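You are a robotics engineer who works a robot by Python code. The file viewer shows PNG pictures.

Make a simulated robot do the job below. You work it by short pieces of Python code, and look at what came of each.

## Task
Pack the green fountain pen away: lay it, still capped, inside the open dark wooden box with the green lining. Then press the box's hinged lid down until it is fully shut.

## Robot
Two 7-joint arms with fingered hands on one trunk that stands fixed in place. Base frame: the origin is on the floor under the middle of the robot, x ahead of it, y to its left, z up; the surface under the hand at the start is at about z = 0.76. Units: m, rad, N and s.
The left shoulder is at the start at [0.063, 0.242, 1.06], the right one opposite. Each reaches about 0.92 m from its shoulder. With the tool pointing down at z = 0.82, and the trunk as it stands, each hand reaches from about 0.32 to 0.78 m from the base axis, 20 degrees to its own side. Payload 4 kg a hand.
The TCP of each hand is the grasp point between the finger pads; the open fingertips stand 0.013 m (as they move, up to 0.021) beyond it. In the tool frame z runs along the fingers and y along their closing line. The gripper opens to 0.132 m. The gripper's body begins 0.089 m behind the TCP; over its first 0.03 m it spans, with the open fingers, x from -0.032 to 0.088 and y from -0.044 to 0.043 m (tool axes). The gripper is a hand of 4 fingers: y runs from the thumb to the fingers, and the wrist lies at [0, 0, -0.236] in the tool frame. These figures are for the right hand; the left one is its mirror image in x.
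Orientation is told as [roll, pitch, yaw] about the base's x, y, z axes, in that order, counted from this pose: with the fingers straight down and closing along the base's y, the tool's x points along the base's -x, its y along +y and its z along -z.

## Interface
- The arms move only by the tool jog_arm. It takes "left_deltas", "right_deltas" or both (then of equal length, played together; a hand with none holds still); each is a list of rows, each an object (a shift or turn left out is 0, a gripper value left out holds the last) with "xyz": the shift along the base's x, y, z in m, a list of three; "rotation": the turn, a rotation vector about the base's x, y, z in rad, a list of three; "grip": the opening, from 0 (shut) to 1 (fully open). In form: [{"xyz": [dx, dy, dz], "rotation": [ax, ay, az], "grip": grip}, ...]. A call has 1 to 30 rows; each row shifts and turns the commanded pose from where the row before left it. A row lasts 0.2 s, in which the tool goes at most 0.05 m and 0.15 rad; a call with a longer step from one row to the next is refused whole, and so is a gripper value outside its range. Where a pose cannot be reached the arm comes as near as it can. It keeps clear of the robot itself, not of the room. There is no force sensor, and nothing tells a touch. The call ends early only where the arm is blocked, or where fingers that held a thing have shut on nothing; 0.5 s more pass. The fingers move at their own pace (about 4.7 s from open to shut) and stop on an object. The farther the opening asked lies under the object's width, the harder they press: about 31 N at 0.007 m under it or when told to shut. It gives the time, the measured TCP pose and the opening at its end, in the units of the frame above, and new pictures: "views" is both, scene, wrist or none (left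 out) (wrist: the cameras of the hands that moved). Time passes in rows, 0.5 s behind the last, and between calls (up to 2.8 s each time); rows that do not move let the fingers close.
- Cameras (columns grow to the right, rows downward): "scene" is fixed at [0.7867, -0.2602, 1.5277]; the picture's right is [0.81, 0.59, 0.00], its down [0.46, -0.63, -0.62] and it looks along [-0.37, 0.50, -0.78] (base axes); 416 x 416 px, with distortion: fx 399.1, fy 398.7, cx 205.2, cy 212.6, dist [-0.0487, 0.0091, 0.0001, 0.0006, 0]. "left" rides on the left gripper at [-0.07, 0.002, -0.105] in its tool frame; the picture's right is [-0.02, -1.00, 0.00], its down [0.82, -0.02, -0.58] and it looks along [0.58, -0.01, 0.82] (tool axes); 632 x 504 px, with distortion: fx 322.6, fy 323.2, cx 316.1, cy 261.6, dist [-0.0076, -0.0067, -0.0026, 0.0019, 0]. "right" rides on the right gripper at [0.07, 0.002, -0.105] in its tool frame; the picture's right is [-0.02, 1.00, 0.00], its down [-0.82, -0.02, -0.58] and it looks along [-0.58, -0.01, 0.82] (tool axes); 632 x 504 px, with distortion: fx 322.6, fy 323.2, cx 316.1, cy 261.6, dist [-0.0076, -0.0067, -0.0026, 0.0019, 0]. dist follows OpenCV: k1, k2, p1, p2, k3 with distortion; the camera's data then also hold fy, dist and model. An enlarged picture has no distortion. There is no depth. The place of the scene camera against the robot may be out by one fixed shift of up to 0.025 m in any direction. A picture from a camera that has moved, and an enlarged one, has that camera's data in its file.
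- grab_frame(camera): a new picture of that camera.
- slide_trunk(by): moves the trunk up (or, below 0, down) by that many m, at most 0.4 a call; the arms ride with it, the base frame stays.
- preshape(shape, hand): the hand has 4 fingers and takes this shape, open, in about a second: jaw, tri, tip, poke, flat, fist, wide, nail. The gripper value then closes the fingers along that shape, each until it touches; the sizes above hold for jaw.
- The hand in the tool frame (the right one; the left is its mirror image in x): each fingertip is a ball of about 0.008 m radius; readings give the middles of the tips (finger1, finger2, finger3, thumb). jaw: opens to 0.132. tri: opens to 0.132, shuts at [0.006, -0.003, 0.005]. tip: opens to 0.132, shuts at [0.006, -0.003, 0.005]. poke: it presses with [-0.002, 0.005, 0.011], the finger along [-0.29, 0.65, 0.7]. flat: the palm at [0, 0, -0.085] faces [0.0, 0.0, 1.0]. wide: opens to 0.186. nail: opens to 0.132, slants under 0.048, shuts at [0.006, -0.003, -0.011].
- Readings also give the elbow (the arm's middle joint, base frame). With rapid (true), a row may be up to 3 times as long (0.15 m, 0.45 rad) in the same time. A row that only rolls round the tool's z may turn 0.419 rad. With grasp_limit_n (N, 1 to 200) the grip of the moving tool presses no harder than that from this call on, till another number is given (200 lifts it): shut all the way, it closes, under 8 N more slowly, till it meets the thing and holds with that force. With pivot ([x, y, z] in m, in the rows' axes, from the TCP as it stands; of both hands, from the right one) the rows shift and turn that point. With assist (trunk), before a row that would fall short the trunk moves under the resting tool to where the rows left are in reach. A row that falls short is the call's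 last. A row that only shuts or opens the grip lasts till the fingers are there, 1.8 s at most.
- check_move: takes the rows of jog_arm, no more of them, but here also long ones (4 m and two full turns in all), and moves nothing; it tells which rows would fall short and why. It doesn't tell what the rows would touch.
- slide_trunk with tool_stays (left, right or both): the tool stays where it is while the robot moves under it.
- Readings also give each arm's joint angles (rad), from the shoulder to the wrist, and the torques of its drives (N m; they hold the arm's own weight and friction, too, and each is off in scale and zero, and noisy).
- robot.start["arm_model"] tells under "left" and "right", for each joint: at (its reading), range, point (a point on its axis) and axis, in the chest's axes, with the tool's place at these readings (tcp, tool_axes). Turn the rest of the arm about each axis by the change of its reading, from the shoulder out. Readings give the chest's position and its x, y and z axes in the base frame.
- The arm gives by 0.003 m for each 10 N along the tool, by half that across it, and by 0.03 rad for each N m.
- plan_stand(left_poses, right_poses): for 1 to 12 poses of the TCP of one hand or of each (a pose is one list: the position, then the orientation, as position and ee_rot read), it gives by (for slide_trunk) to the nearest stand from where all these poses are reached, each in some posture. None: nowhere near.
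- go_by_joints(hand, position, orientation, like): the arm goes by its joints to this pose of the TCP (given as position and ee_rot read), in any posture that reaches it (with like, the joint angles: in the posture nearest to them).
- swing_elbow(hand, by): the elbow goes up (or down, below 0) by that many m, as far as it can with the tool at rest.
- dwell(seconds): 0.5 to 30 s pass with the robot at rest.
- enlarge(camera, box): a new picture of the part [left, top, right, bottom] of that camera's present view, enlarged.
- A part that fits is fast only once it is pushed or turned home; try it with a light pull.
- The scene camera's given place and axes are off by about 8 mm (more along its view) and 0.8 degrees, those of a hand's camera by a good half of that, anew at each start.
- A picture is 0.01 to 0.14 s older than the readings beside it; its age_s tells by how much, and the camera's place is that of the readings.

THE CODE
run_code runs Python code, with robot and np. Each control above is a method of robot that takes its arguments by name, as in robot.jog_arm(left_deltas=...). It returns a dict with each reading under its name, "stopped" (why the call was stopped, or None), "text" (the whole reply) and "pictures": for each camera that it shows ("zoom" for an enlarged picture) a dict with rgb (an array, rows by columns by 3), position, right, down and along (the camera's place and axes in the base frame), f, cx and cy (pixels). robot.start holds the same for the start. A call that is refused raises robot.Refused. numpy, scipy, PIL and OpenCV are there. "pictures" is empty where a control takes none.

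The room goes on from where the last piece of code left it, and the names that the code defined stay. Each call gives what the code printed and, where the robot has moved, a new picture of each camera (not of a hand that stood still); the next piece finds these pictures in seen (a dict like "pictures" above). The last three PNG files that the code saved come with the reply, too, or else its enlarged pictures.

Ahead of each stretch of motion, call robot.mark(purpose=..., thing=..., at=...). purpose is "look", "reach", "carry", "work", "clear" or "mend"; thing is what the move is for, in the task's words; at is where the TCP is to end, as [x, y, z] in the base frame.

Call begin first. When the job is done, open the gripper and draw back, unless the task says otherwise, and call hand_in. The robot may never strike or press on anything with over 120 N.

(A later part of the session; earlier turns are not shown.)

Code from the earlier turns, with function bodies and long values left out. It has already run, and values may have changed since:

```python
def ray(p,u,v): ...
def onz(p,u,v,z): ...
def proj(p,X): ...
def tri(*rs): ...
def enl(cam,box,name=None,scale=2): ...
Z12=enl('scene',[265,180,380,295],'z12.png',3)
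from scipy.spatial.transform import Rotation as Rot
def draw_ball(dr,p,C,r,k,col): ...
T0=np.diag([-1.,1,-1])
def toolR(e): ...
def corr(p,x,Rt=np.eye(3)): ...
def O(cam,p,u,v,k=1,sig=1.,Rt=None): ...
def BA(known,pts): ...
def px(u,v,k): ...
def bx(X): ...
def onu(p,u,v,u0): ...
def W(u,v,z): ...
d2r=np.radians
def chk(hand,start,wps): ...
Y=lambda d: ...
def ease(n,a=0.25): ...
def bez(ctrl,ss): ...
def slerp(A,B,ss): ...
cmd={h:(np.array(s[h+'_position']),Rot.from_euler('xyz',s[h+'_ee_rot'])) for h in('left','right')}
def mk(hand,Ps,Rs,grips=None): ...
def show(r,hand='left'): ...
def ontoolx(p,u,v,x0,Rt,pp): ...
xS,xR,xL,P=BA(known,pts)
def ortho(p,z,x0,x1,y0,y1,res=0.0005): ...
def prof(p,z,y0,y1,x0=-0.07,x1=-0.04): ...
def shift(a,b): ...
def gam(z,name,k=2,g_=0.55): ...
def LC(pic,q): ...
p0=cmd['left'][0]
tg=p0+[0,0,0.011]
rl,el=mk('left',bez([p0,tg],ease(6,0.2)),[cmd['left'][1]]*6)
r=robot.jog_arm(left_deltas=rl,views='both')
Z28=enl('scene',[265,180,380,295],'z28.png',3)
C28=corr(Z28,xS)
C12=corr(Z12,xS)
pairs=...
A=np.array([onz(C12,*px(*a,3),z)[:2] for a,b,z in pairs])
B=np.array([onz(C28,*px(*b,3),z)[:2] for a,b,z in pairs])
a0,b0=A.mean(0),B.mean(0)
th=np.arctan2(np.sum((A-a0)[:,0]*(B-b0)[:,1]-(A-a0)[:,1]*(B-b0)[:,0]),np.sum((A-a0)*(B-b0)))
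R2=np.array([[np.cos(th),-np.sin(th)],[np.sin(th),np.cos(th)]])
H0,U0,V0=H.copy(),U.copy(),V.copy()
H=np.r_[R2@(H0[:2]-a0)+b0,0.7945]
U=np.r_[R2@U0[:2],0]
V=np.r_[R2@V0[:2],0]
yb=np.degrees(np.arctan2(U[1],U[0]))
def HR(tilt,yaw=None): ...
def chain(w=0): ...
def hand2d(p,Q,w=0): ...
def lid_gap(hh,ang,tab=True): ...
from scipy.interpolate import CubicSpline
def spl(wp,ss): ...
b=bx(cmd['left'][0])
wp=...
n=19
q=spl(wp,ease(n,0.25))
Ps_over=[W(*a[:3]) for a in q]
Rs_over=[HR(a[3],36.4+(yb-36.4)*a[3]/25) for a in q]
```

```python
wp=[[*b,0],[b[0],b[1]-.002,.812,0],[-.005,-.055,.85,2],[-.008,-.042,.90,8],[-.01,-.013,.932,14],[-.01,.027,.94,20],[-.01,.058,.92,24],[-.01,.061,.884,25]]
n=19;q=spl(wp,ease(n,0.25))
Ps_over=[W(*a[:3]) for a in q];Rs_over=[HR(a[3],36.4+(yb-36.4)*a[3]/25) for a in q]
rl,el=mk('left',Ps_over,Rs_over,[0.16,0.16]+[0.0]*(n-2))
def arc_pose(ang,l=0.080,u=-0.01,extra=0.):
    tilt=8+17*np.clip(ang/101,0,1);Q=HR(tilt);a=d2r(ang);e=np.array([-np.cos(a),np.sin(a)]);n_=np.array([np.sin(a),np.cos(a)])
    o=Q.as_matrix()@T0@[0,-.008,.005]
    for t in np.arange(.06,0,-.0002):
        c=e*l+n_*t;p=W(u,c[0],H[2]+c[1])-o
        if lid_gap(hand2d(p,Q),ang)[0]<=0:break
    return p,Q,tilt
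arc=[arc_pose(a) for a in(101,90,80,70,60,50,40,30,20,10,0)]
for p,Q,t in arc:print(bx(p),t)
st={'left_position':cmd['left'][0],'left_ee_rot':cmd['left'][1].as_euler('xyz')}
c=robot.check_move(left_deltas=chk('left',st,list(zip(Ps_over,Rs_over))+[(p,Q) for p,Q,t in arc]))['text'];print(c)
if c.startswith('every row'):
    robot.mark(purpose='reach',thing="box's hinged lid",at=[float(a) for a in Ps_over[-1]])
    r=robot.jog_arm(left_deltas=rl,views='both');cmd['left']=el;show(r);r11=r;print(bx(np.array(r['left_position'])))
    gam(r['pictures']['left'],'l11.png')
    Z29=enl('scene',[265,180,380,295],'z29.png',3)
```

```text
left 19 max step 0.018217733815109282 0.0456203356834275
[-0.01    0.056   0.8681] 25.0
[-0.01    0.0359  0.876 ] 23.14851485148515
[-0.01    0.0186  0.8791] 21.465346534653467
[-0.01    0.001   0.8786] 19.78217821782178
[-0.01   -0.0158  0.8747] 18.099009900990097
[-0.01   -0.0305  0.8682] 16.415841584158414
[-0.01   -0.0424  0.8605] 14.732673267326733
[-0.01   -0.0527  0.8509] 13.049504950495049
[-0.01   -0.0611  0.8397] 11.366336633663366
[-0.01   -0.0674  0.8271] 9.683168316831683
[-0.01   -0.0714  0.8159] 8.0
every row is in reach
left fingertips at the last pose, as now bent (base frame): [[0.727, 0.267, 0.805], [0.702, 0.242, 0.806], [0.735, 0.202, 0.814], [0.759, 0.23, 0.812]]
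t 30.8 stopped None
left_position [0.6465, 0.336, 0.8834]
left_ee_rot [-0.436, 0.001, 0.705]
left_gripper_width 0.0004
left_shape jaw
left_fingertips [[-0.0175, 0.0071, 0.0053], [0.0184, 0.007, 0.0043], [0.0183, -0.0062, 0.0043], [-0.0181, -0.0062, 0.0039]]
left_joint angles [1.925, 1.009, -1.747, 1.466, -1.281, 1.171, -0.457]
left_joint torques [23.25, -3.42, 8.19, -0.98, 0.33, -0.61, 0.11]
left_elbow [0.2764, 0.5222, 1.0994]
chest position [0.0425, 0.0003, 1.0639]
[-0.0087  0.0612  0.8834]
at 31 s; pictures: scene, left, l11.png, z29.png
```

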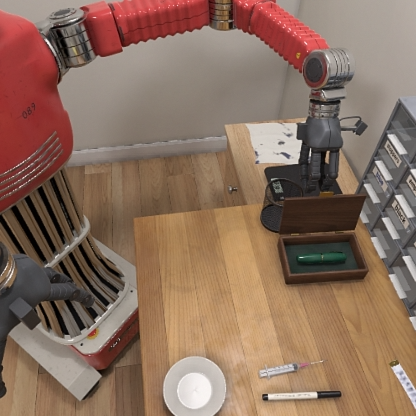

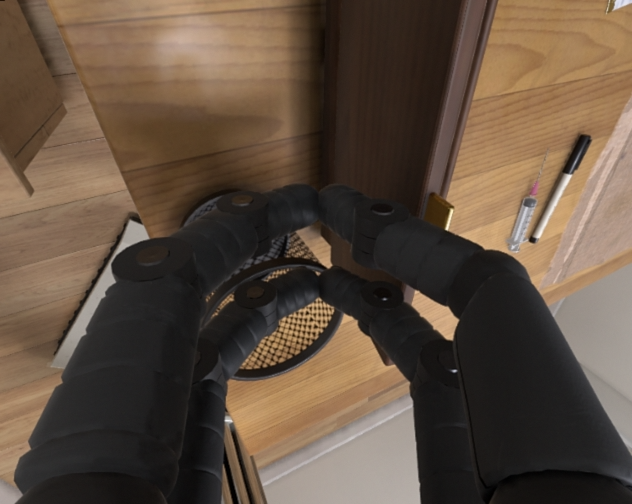

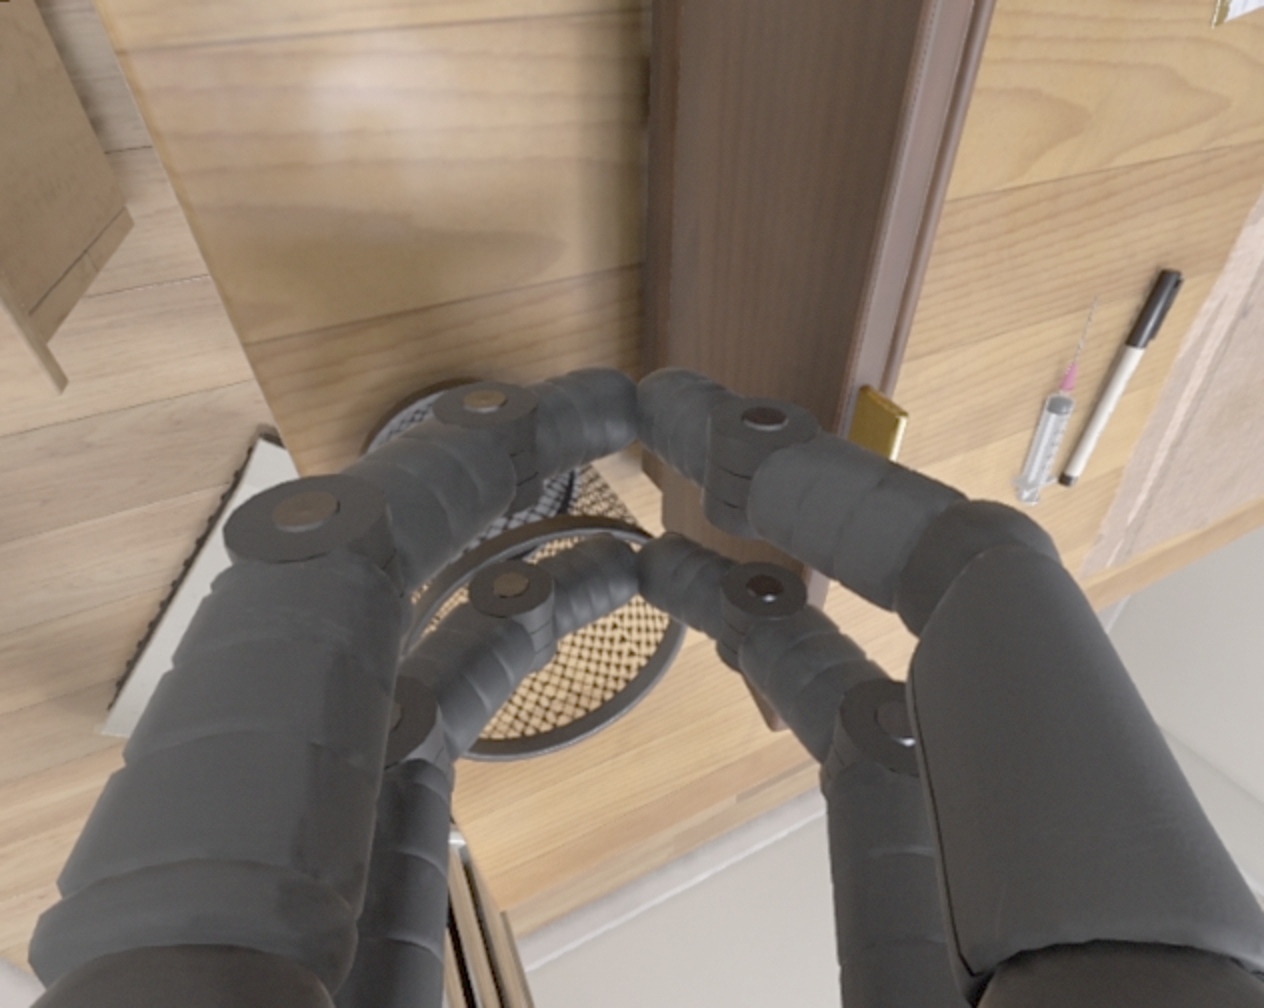

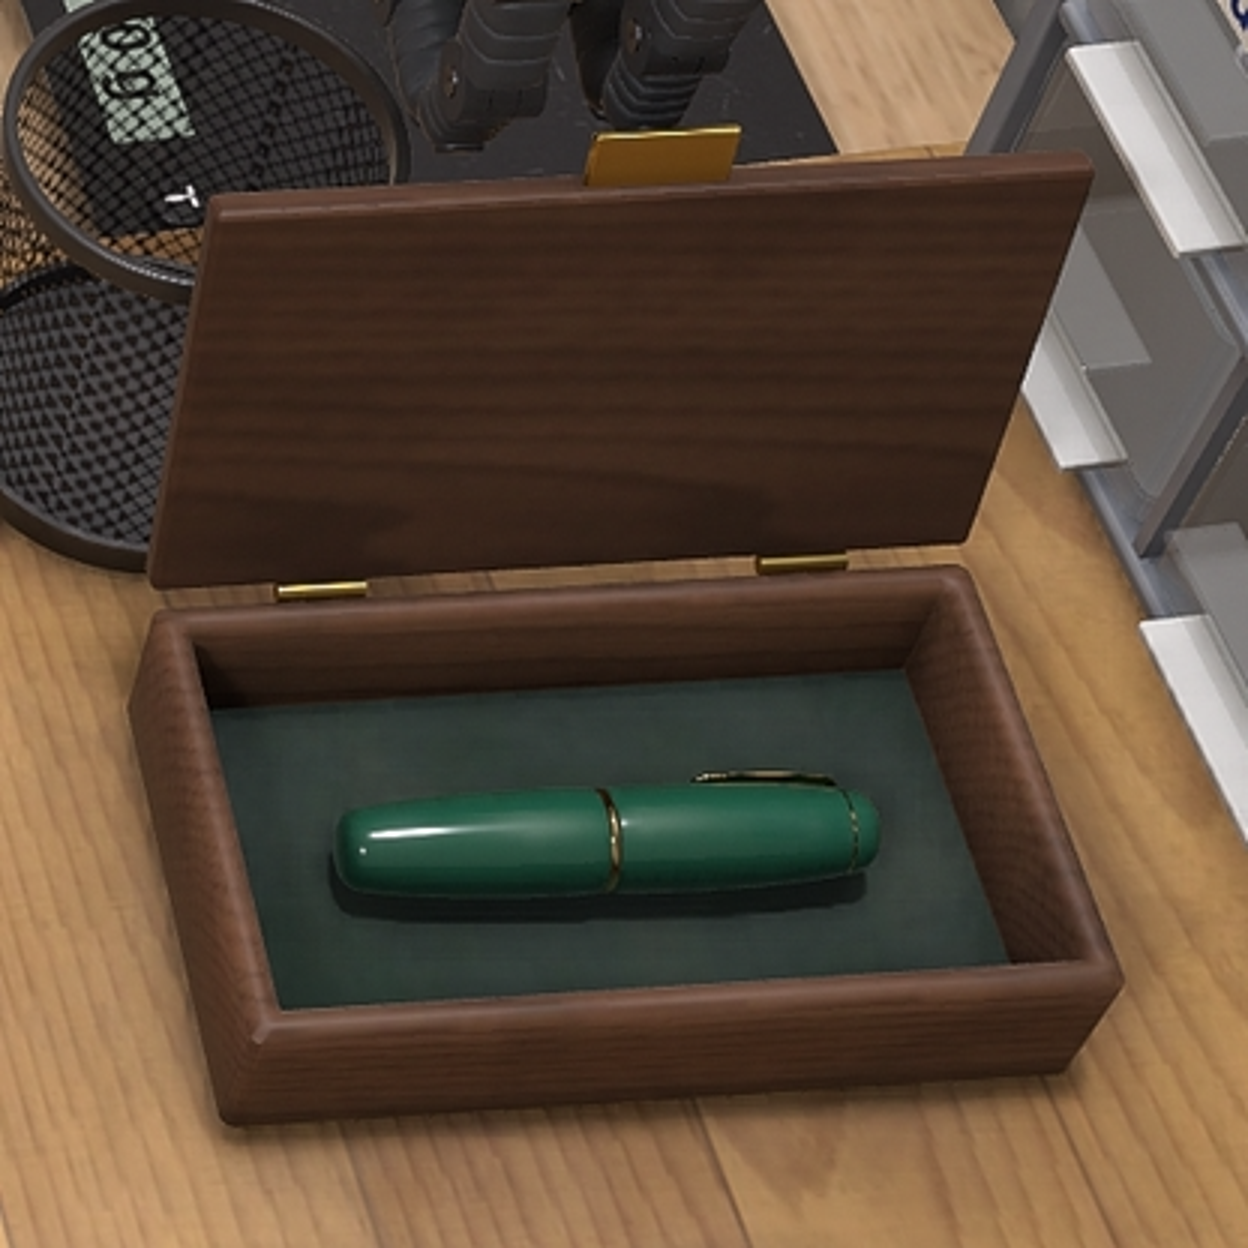

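```python
b=bx(cmd['left'][0])
wp=[[*b,25],[-.009,.037,.882,23.2],[-.008,.0186,.8805,21.5],[-.007,.001,.8786,19.8],[-.006,-.0158,.8747,18.1],[-.006,-.0305,.8682,16.4]]
n=11;q=spl(wp,ease(n,0.3))
rl,el=mk('left',[W(*a[:3]) for a in q],[HR(a[3]) for a in q])
robot.mark(purpose='work',thing="box's hinged lid",at=[float(a) for a in W(-.006,-.073,.813)])
r=robot.jog_arm(left_deltas=rl,views='both');cmd['left']=el;show(r);r12=r;print(bx(np.array(r['left_position'])))
gam(r['pictures']['left'],'l12.png')
Z30=enl('scene',[265,180,380,295],'z30.png',3)
```

```text
left 11 max step 0.01090516775407594 0.018613573771025148
t 33.4 stopped None
left_position [0.7076, 0.2673, 0.8674]
left_ee_rot [-0.287, -0.001, 0.704]
left_gripper_width 0.0
left_shape jaw
left_fingertips [[-0.0175, 0.0071, 0.0053], [0.0184, 0.007, 0.0043], [0.0183, -0.0062, 0.0043], [-0.0181, -0.0065, 0.0042]]
left_joint angles [1.915, 0.658, -1.805, 1.136, -1.274, 1.257, -0.431]
left_joint torques [28.43, -2.13, 7.41, -1.28, 0.09, -0.63, 0.1]
left_elbow [0.3565, 0.4364, 1.1069]
chest position [0.0451, 0.0007, 1.0629]
[-0.007  -0.0308  0.8674]
at 33 s; pictures: scene, left, l12.png, z30.png
```

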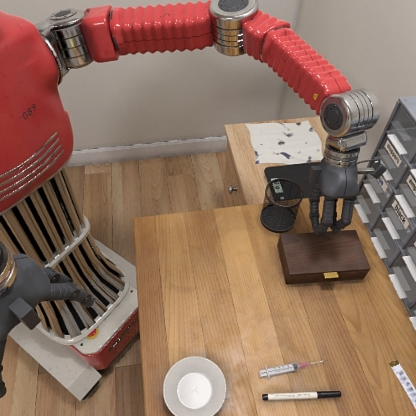

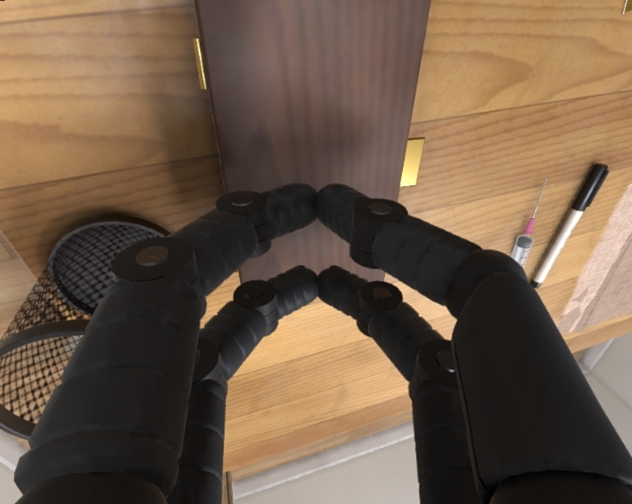

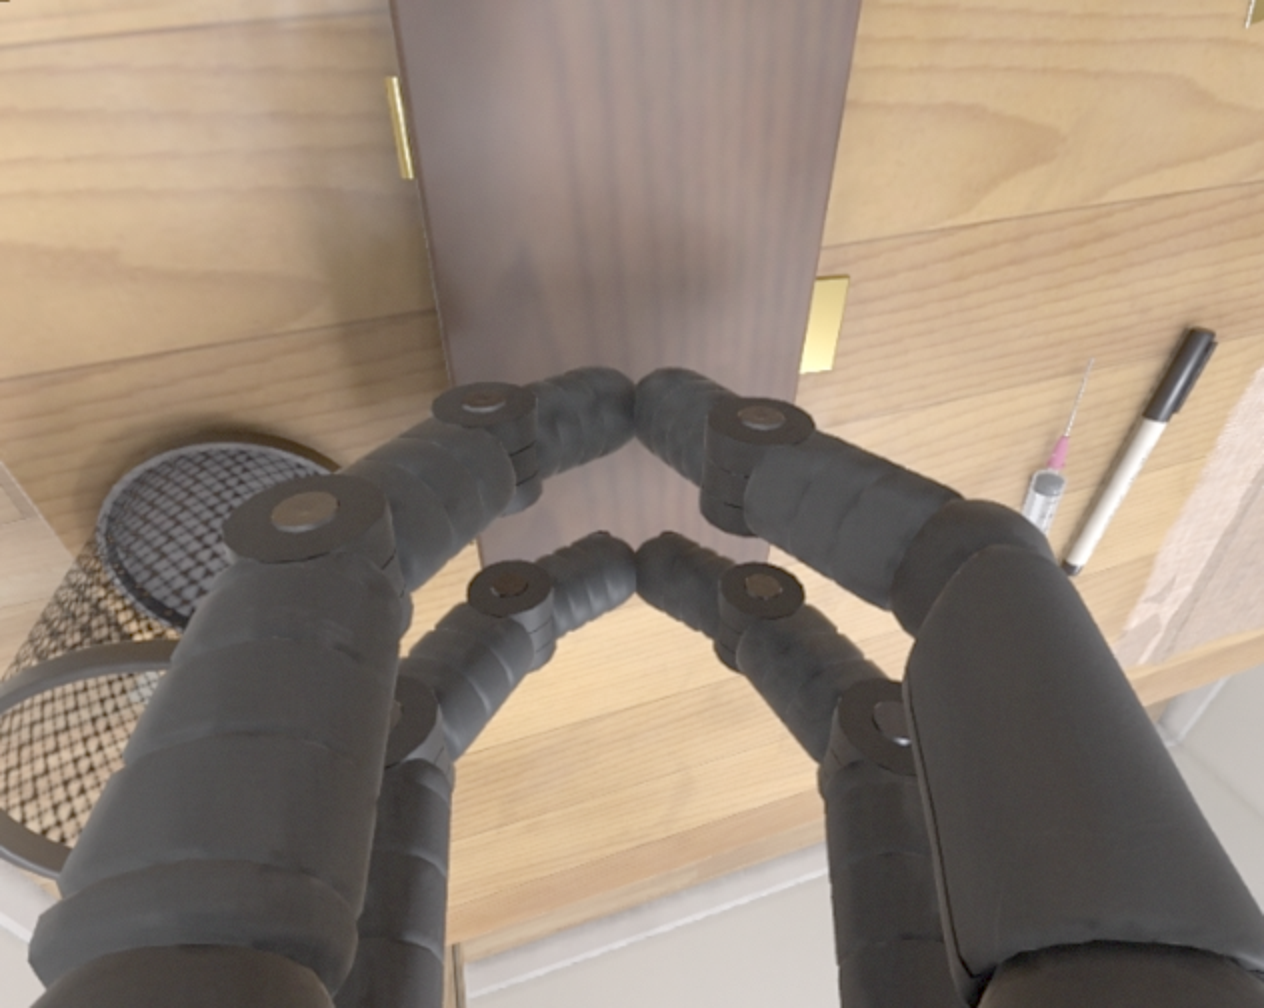

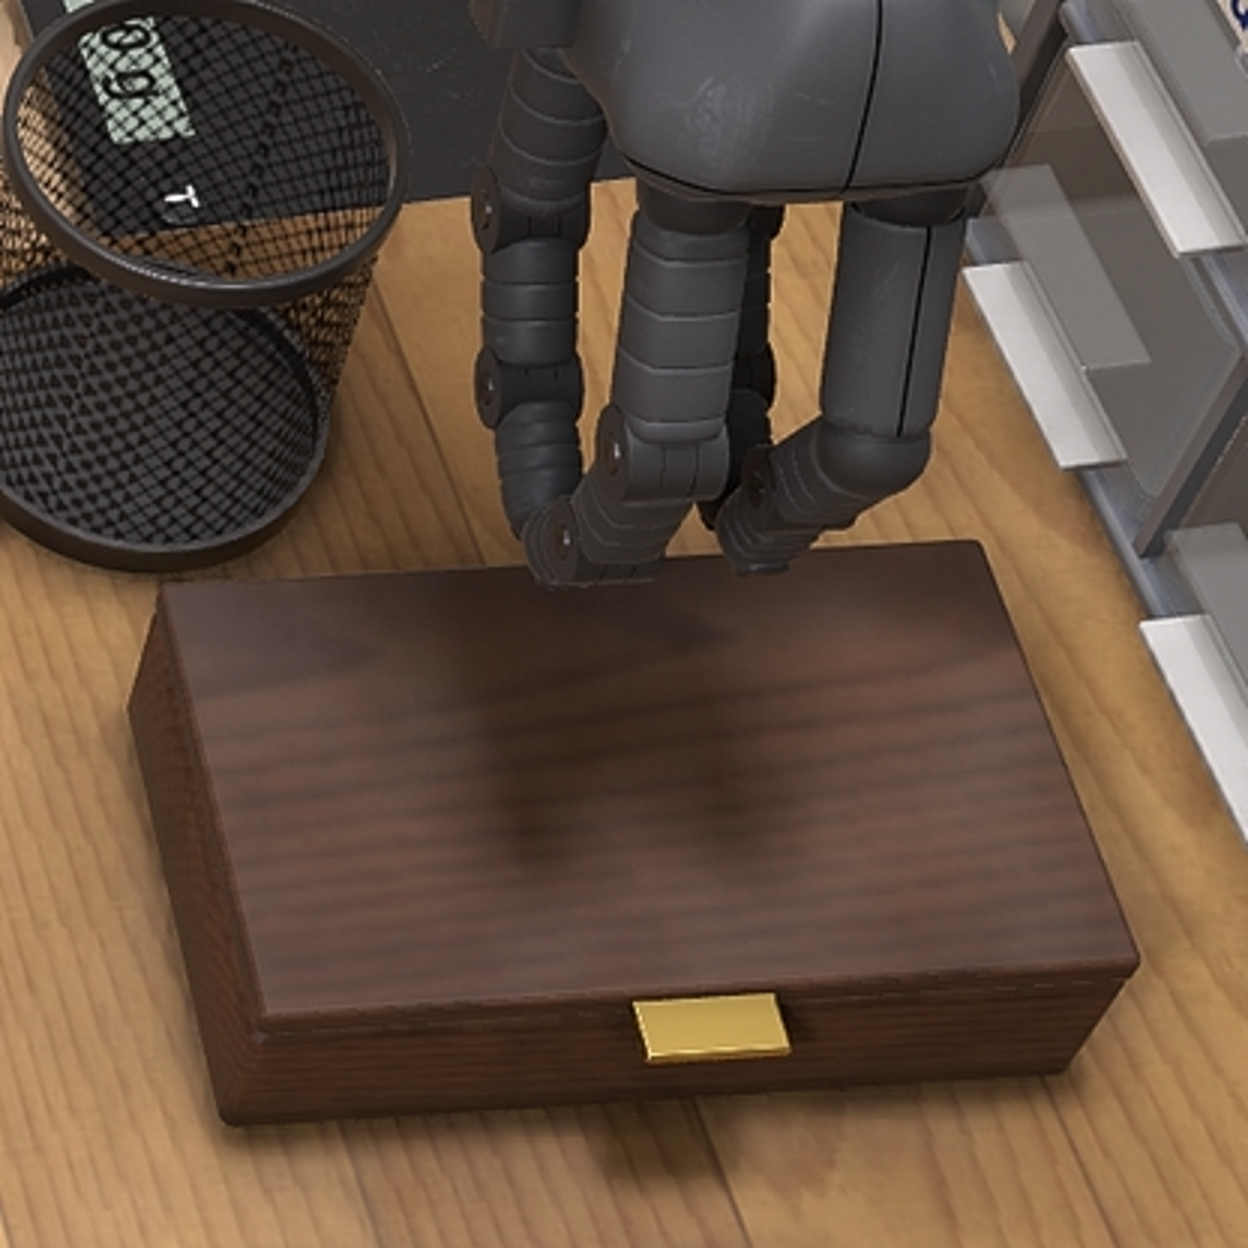

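```python
c12=LC(r12['pictures']['left'],r12);C30=corr(Z30,xS)
for a,b_ in(((789,1052),(849,276)),((648,1059),(832,370))):
    X,e=tri(ray(C30,*px(*a,3)),ray(c12,*px(*b_,2)));print('tab',bx(X),e)
for z in(.80,.804,.808):print(z,[bx(onz(C30,*px(u,v,3),z)) for u,v in((161,584),(978,541),(263,1019),(1139,961))])
b=bx(cmd['left'][0])
wp=[[*b,16.4],[-.005,-.055,.852,10],[-.005,-.071,.832,5],[-.005,-.075,.819,3]]
n=7;q=spl(wp,ease(n,0.35))
q=np.r_[q,[[-.005,-.075,z,3] for z in(.8165,.8145,.8125,.811,.811,.811)]]
rl,el=mk('left',[W(*a[:3]) for a in q],[HR(a[3]) for a in q])
r=robot.jog_arm(left_deltas=rl,views='both');cmd['left']=el;show(r);r13=r;print(bx(np.array(r['left_position'])))
gam(r['pictures']['left'],'l13.png')
Z31=enl('scene',[265,180,380,295],'z31.png',3)
```

```text
tab [ 0.0147 -0.112   0.8005] [np.float64(0.0003255123666062528), np.float64(0.0003255123666060229)]
tab [-0.0124 -0.112   0.8012] [np.float64(0.000264912956453448), np.float64(0.0002649129564535804)]
0.8 [array([-0.0823,  0.0015,  0.8   ]), array([0.087 , 0.0008, 0.8   ]), array([-0.0821, -0.0982,  0.8   ]), array([ 0.0875, -0.0974,  0.8   ])]
0.804 [array([-0.0835, -0.0012,  0.804 ]), array([ 0.0848, -0.0019,  0.804 ]), array([-0.0833, -0.1003,  0.804 ]), array([ 0.0854, -0.0995,  0.804 ])]
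0.808 [array([-0.0847, -0.0039,  0.808 ]), array([ 0.0827, -0.0046,  0.808 ]), array([-0.0844, -0.1024,  0.808 ]), array([ 0.0832, -0.1017,  0.808 ])]
left 13 max step 0.013329995065882455 0.04937392853473978
t 36.1 stopped None
left_position [0.7375, 0.2362, 0.8175]
left_ee_rot [-0.054, -0.002, 0.707]
left_gripper_width 0.0
left_shape jaw
left_fingertips [[-0.0172, 0.0066, 0.0036], [0.0179, 0.0061, 0.0043], [0.0183, -0.0062, 0.0043], [-0.0181, -0.0065, 0.0042]]
left_joint angles [1.81, 0.29, -1.855, 0.618, -1.288, 1.431, -0.559]
left_joint torques [21.18, -3.18, 3.17, 0.2, 0.59, -0.97, 0.05]
left_elbow [0.4109, 0.3157, 1.0767]
chest position [0.0422, -0.0001, 1.0621]
[-0.0046 -0.0738  0.8175]
at 36 s; pictures: scene, left, l13.png, z31.png
```

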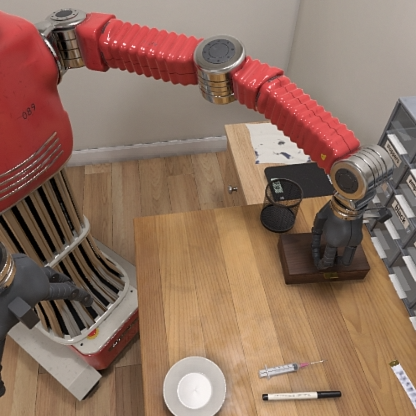

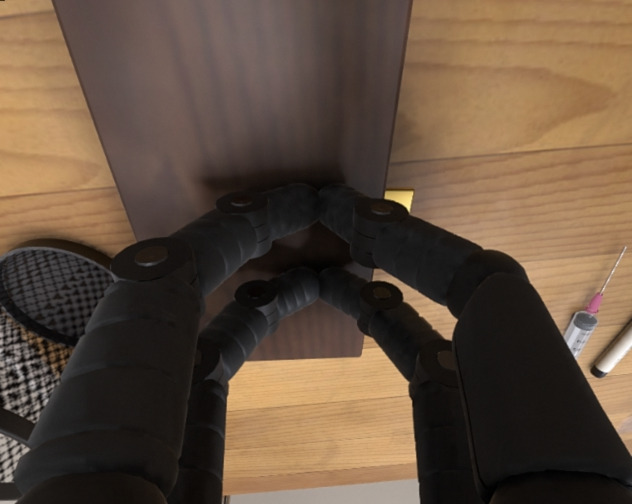

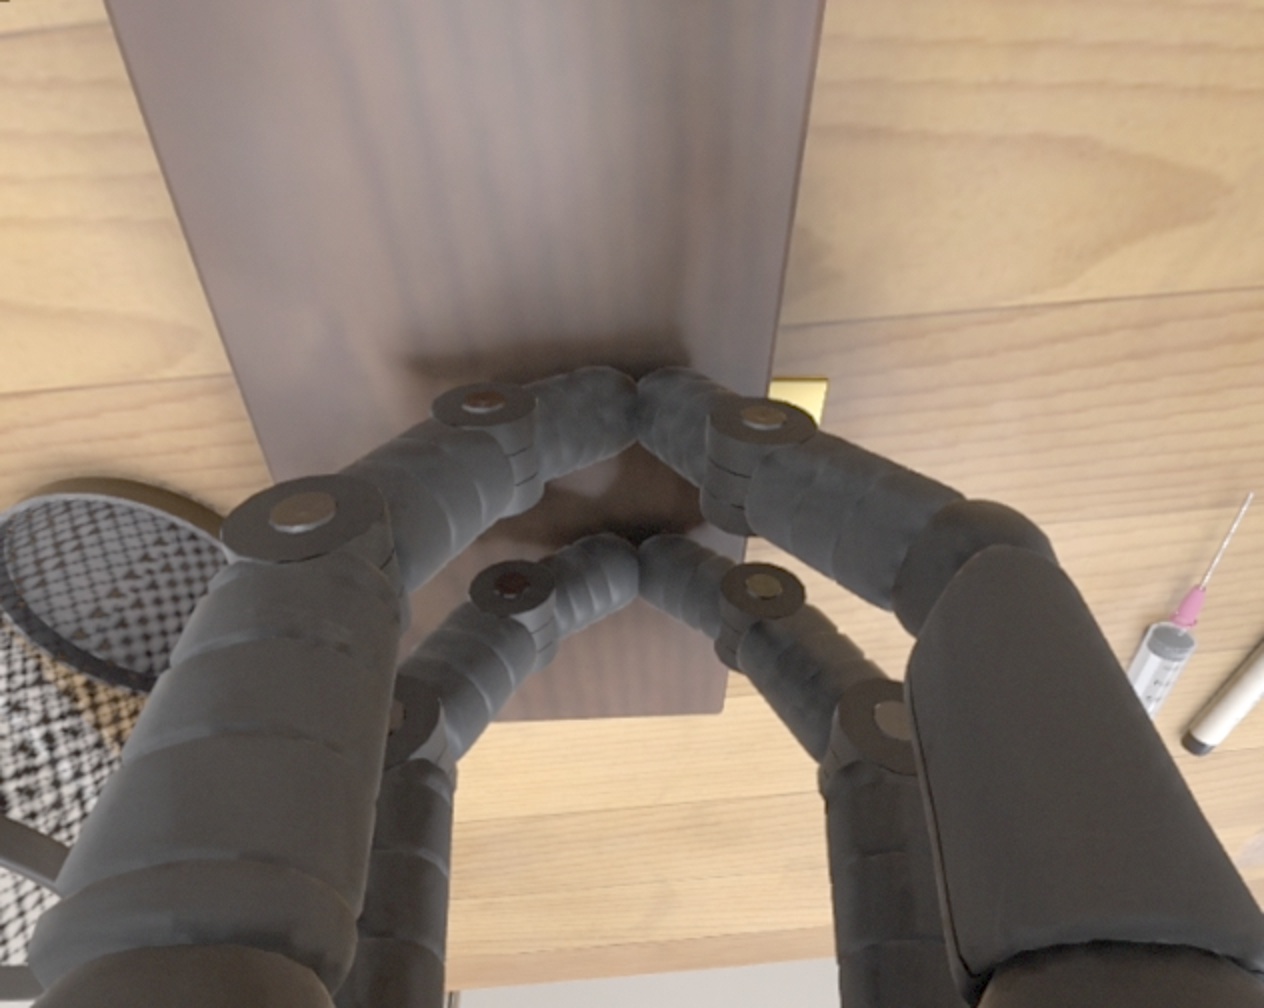

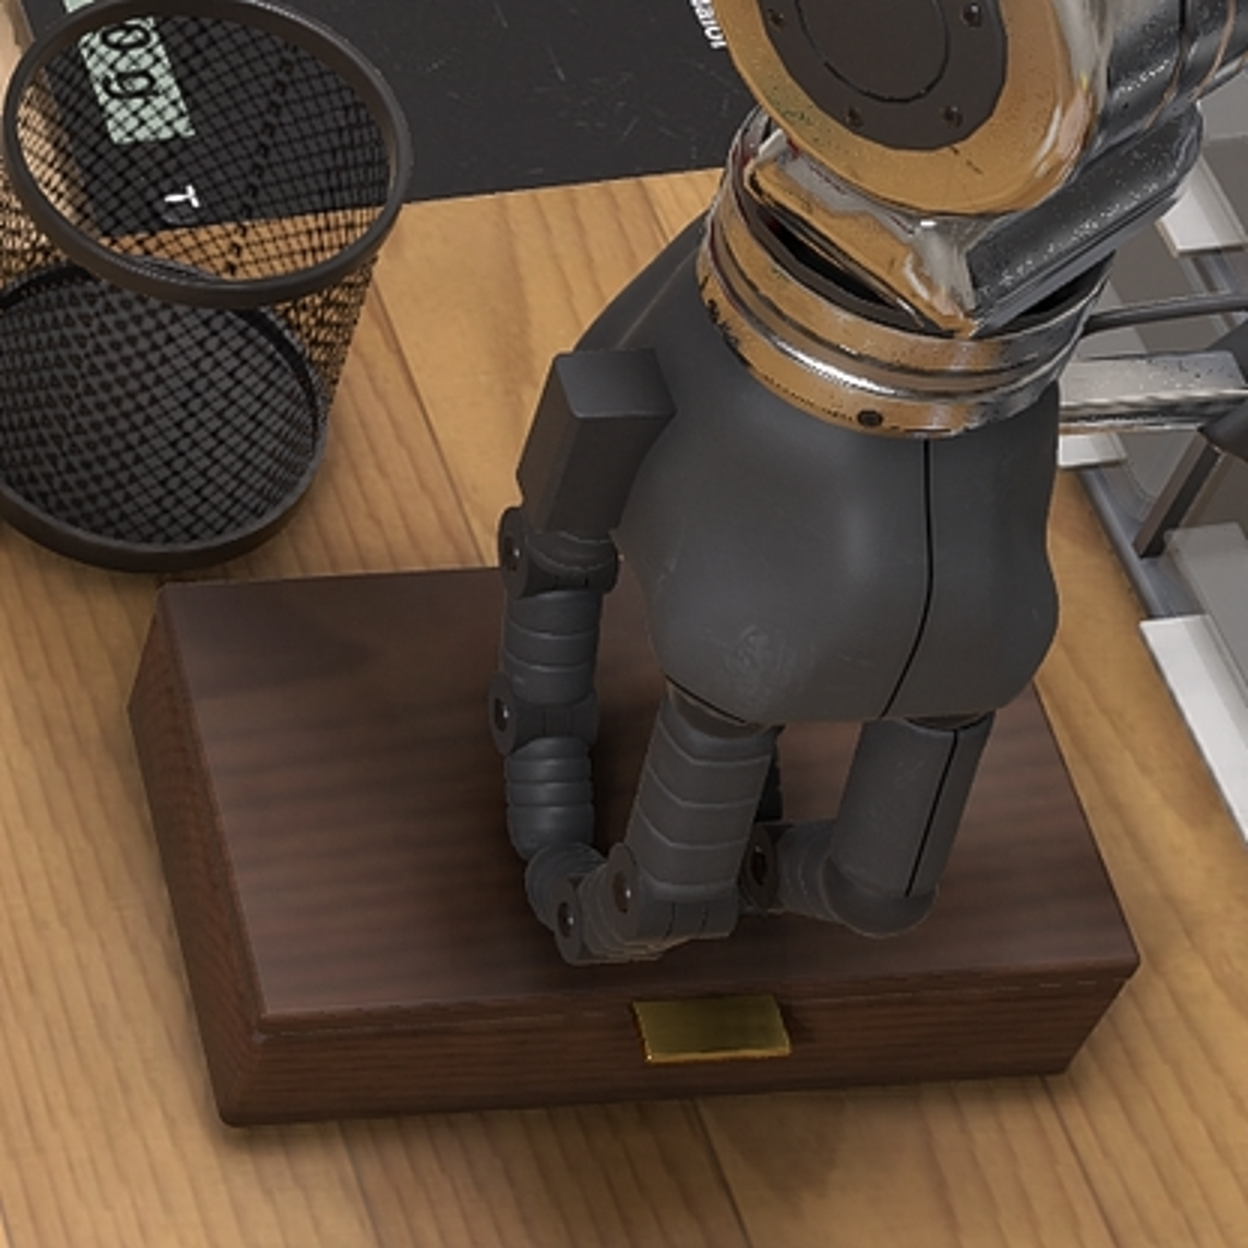

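```python
p0=cmd['left'][0];end=W(-.13,-.07,.96)
n=16;ss=ease(n,0.3)
rl,el=mk('left',bez([p0,p0+[0,0,.07],W(-.05,-.07,.93),end],ss),slerp(cmd['left'][1],HR(0),ss),[None]*3+[1.0]*(n-3))
c=robot.check_move(left_deltas=rl)['text'];print(c)
if c.startswith('every row'):
    robot.mark(purpose='clear',thing="box's hinged lid",at=[float(a) for a in end])
    r=robot.jog_arm(left_deltas=rl,views='both');cmd['left']=el;show(r);r14=r
    Z32=enl('scene',[265,180,380,295],'z32.png',3)
    Z33=enl('scene',[305,235,375,305],'z33.png',3)
```

```text
left 16 max step 0.016665240525463334 0.004184924565167408
every row is in reach
left fingertips at the last pose, as now bent (base frame): [[0.649, 0.174, 0.955], [0.622, 0.15, 0.955], [0.63, 0.141, 0.954], [0.657, 0.164, 0.954]]
t 39.6 stopped None
left_position [0.6401, 0.1565, 0.9585]
left_ee_rot [0.003, 0.003, 0.706]
left_gripper_width 0.1311
left_shape jaw
left_fingertips [[-0.0177, 0.0745, 0.0051], [0.0185, 0.0737, 0.0059], [0.0179, -0.0736, 0.0051], [-0.0174, -0.0743, 0.0049]]
left_joint angles [2.105, 0.407, -1.826, 1.182, -1.218, 1.609, -0.127]
left_joint torques [29.1, -1.86, 6.97, -2.98, 0.2, -0.22, 0.13]
left_elbow [0.3817, 0.354, 1.1776]
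chest position [0.0434, -0.0, 1.0624]
at 40 s; pictures: scene, left, z32.png, z33.png
```

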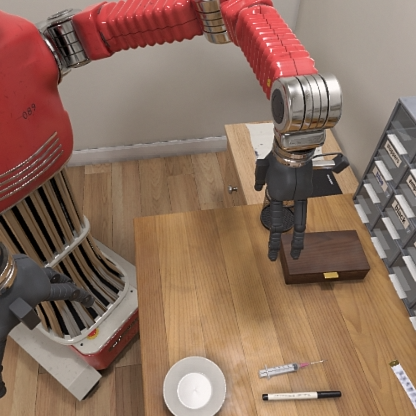

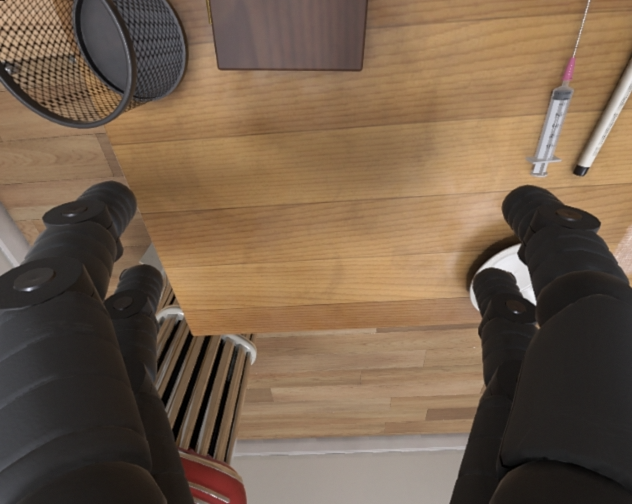

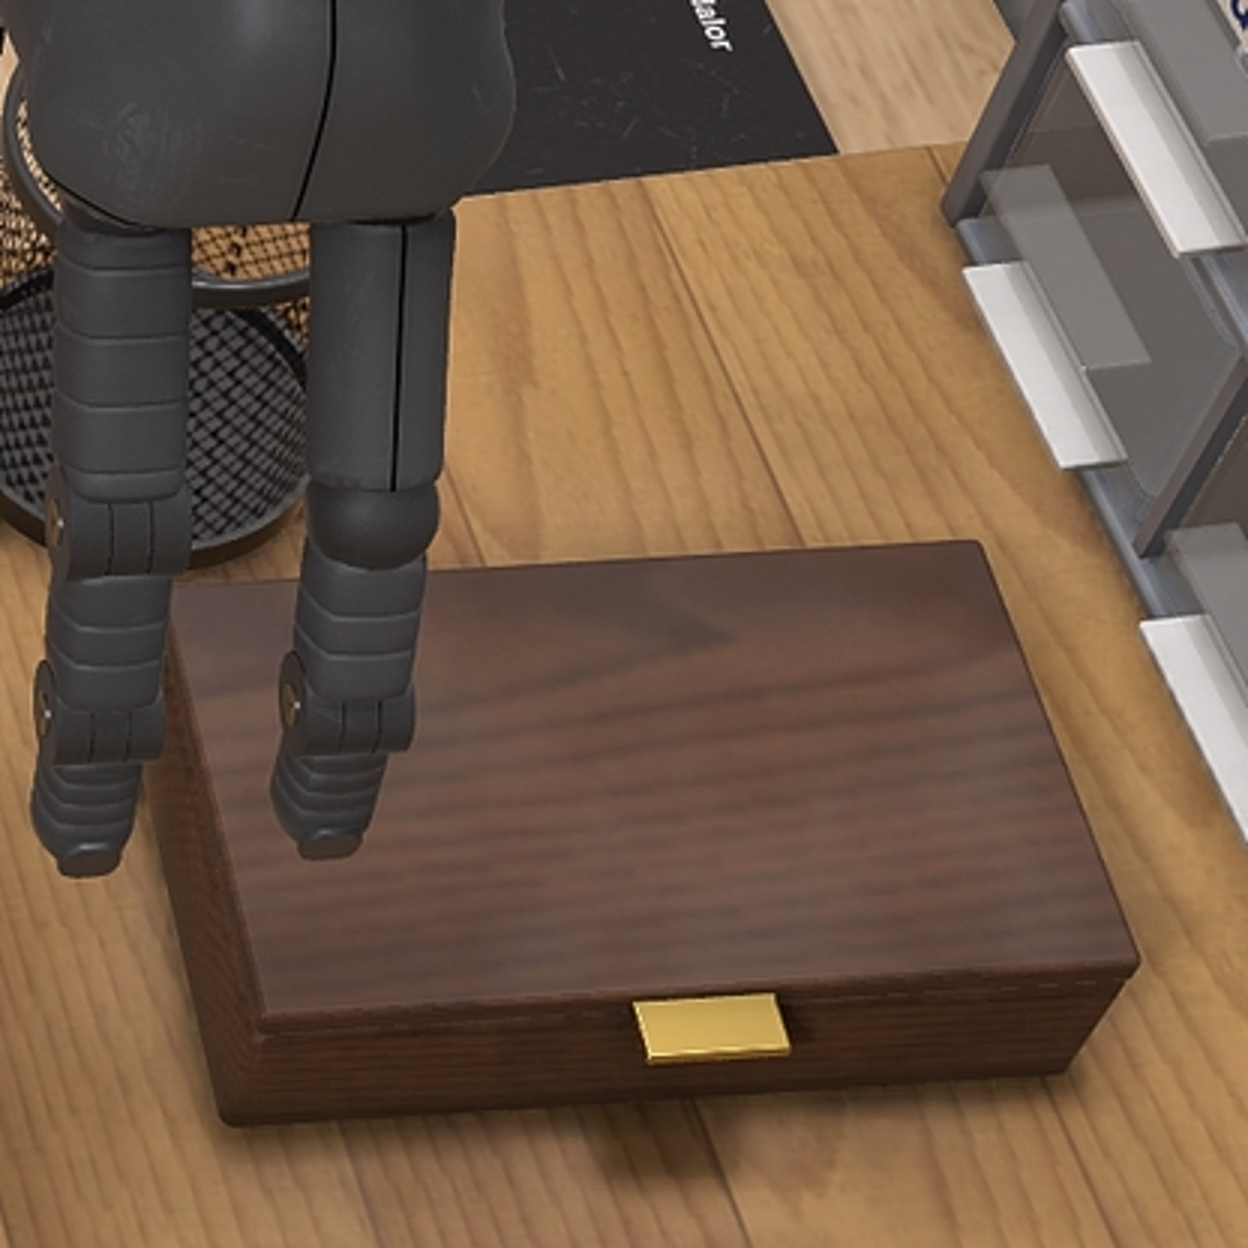

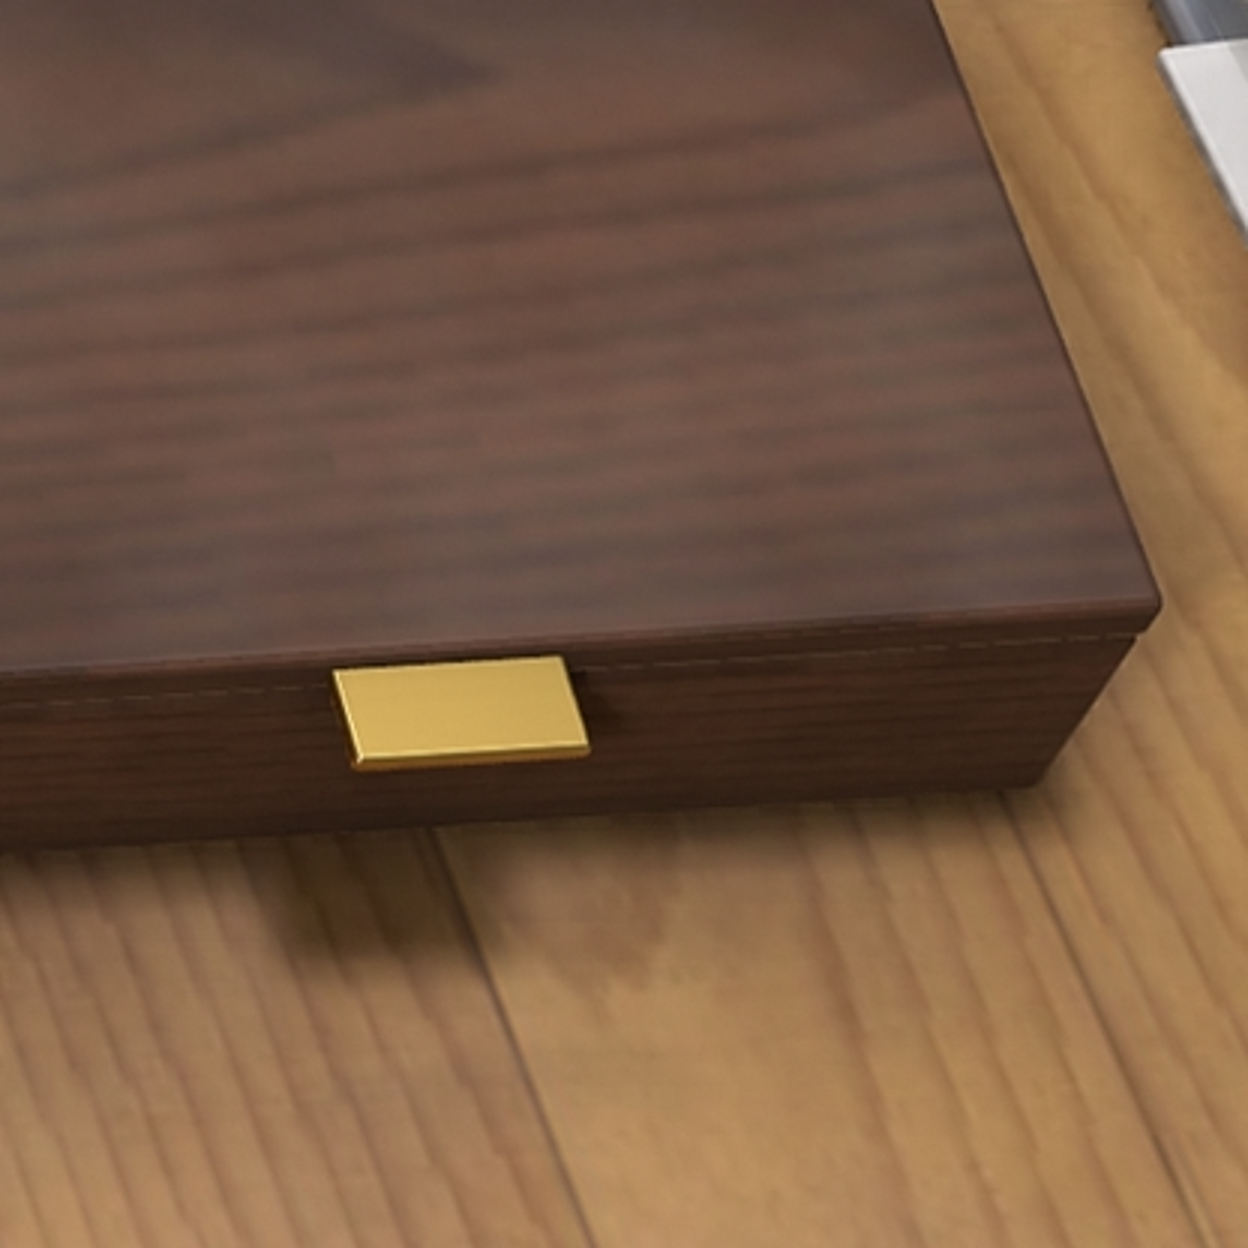

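Request:
hand_in()

```text
Handed in.
```

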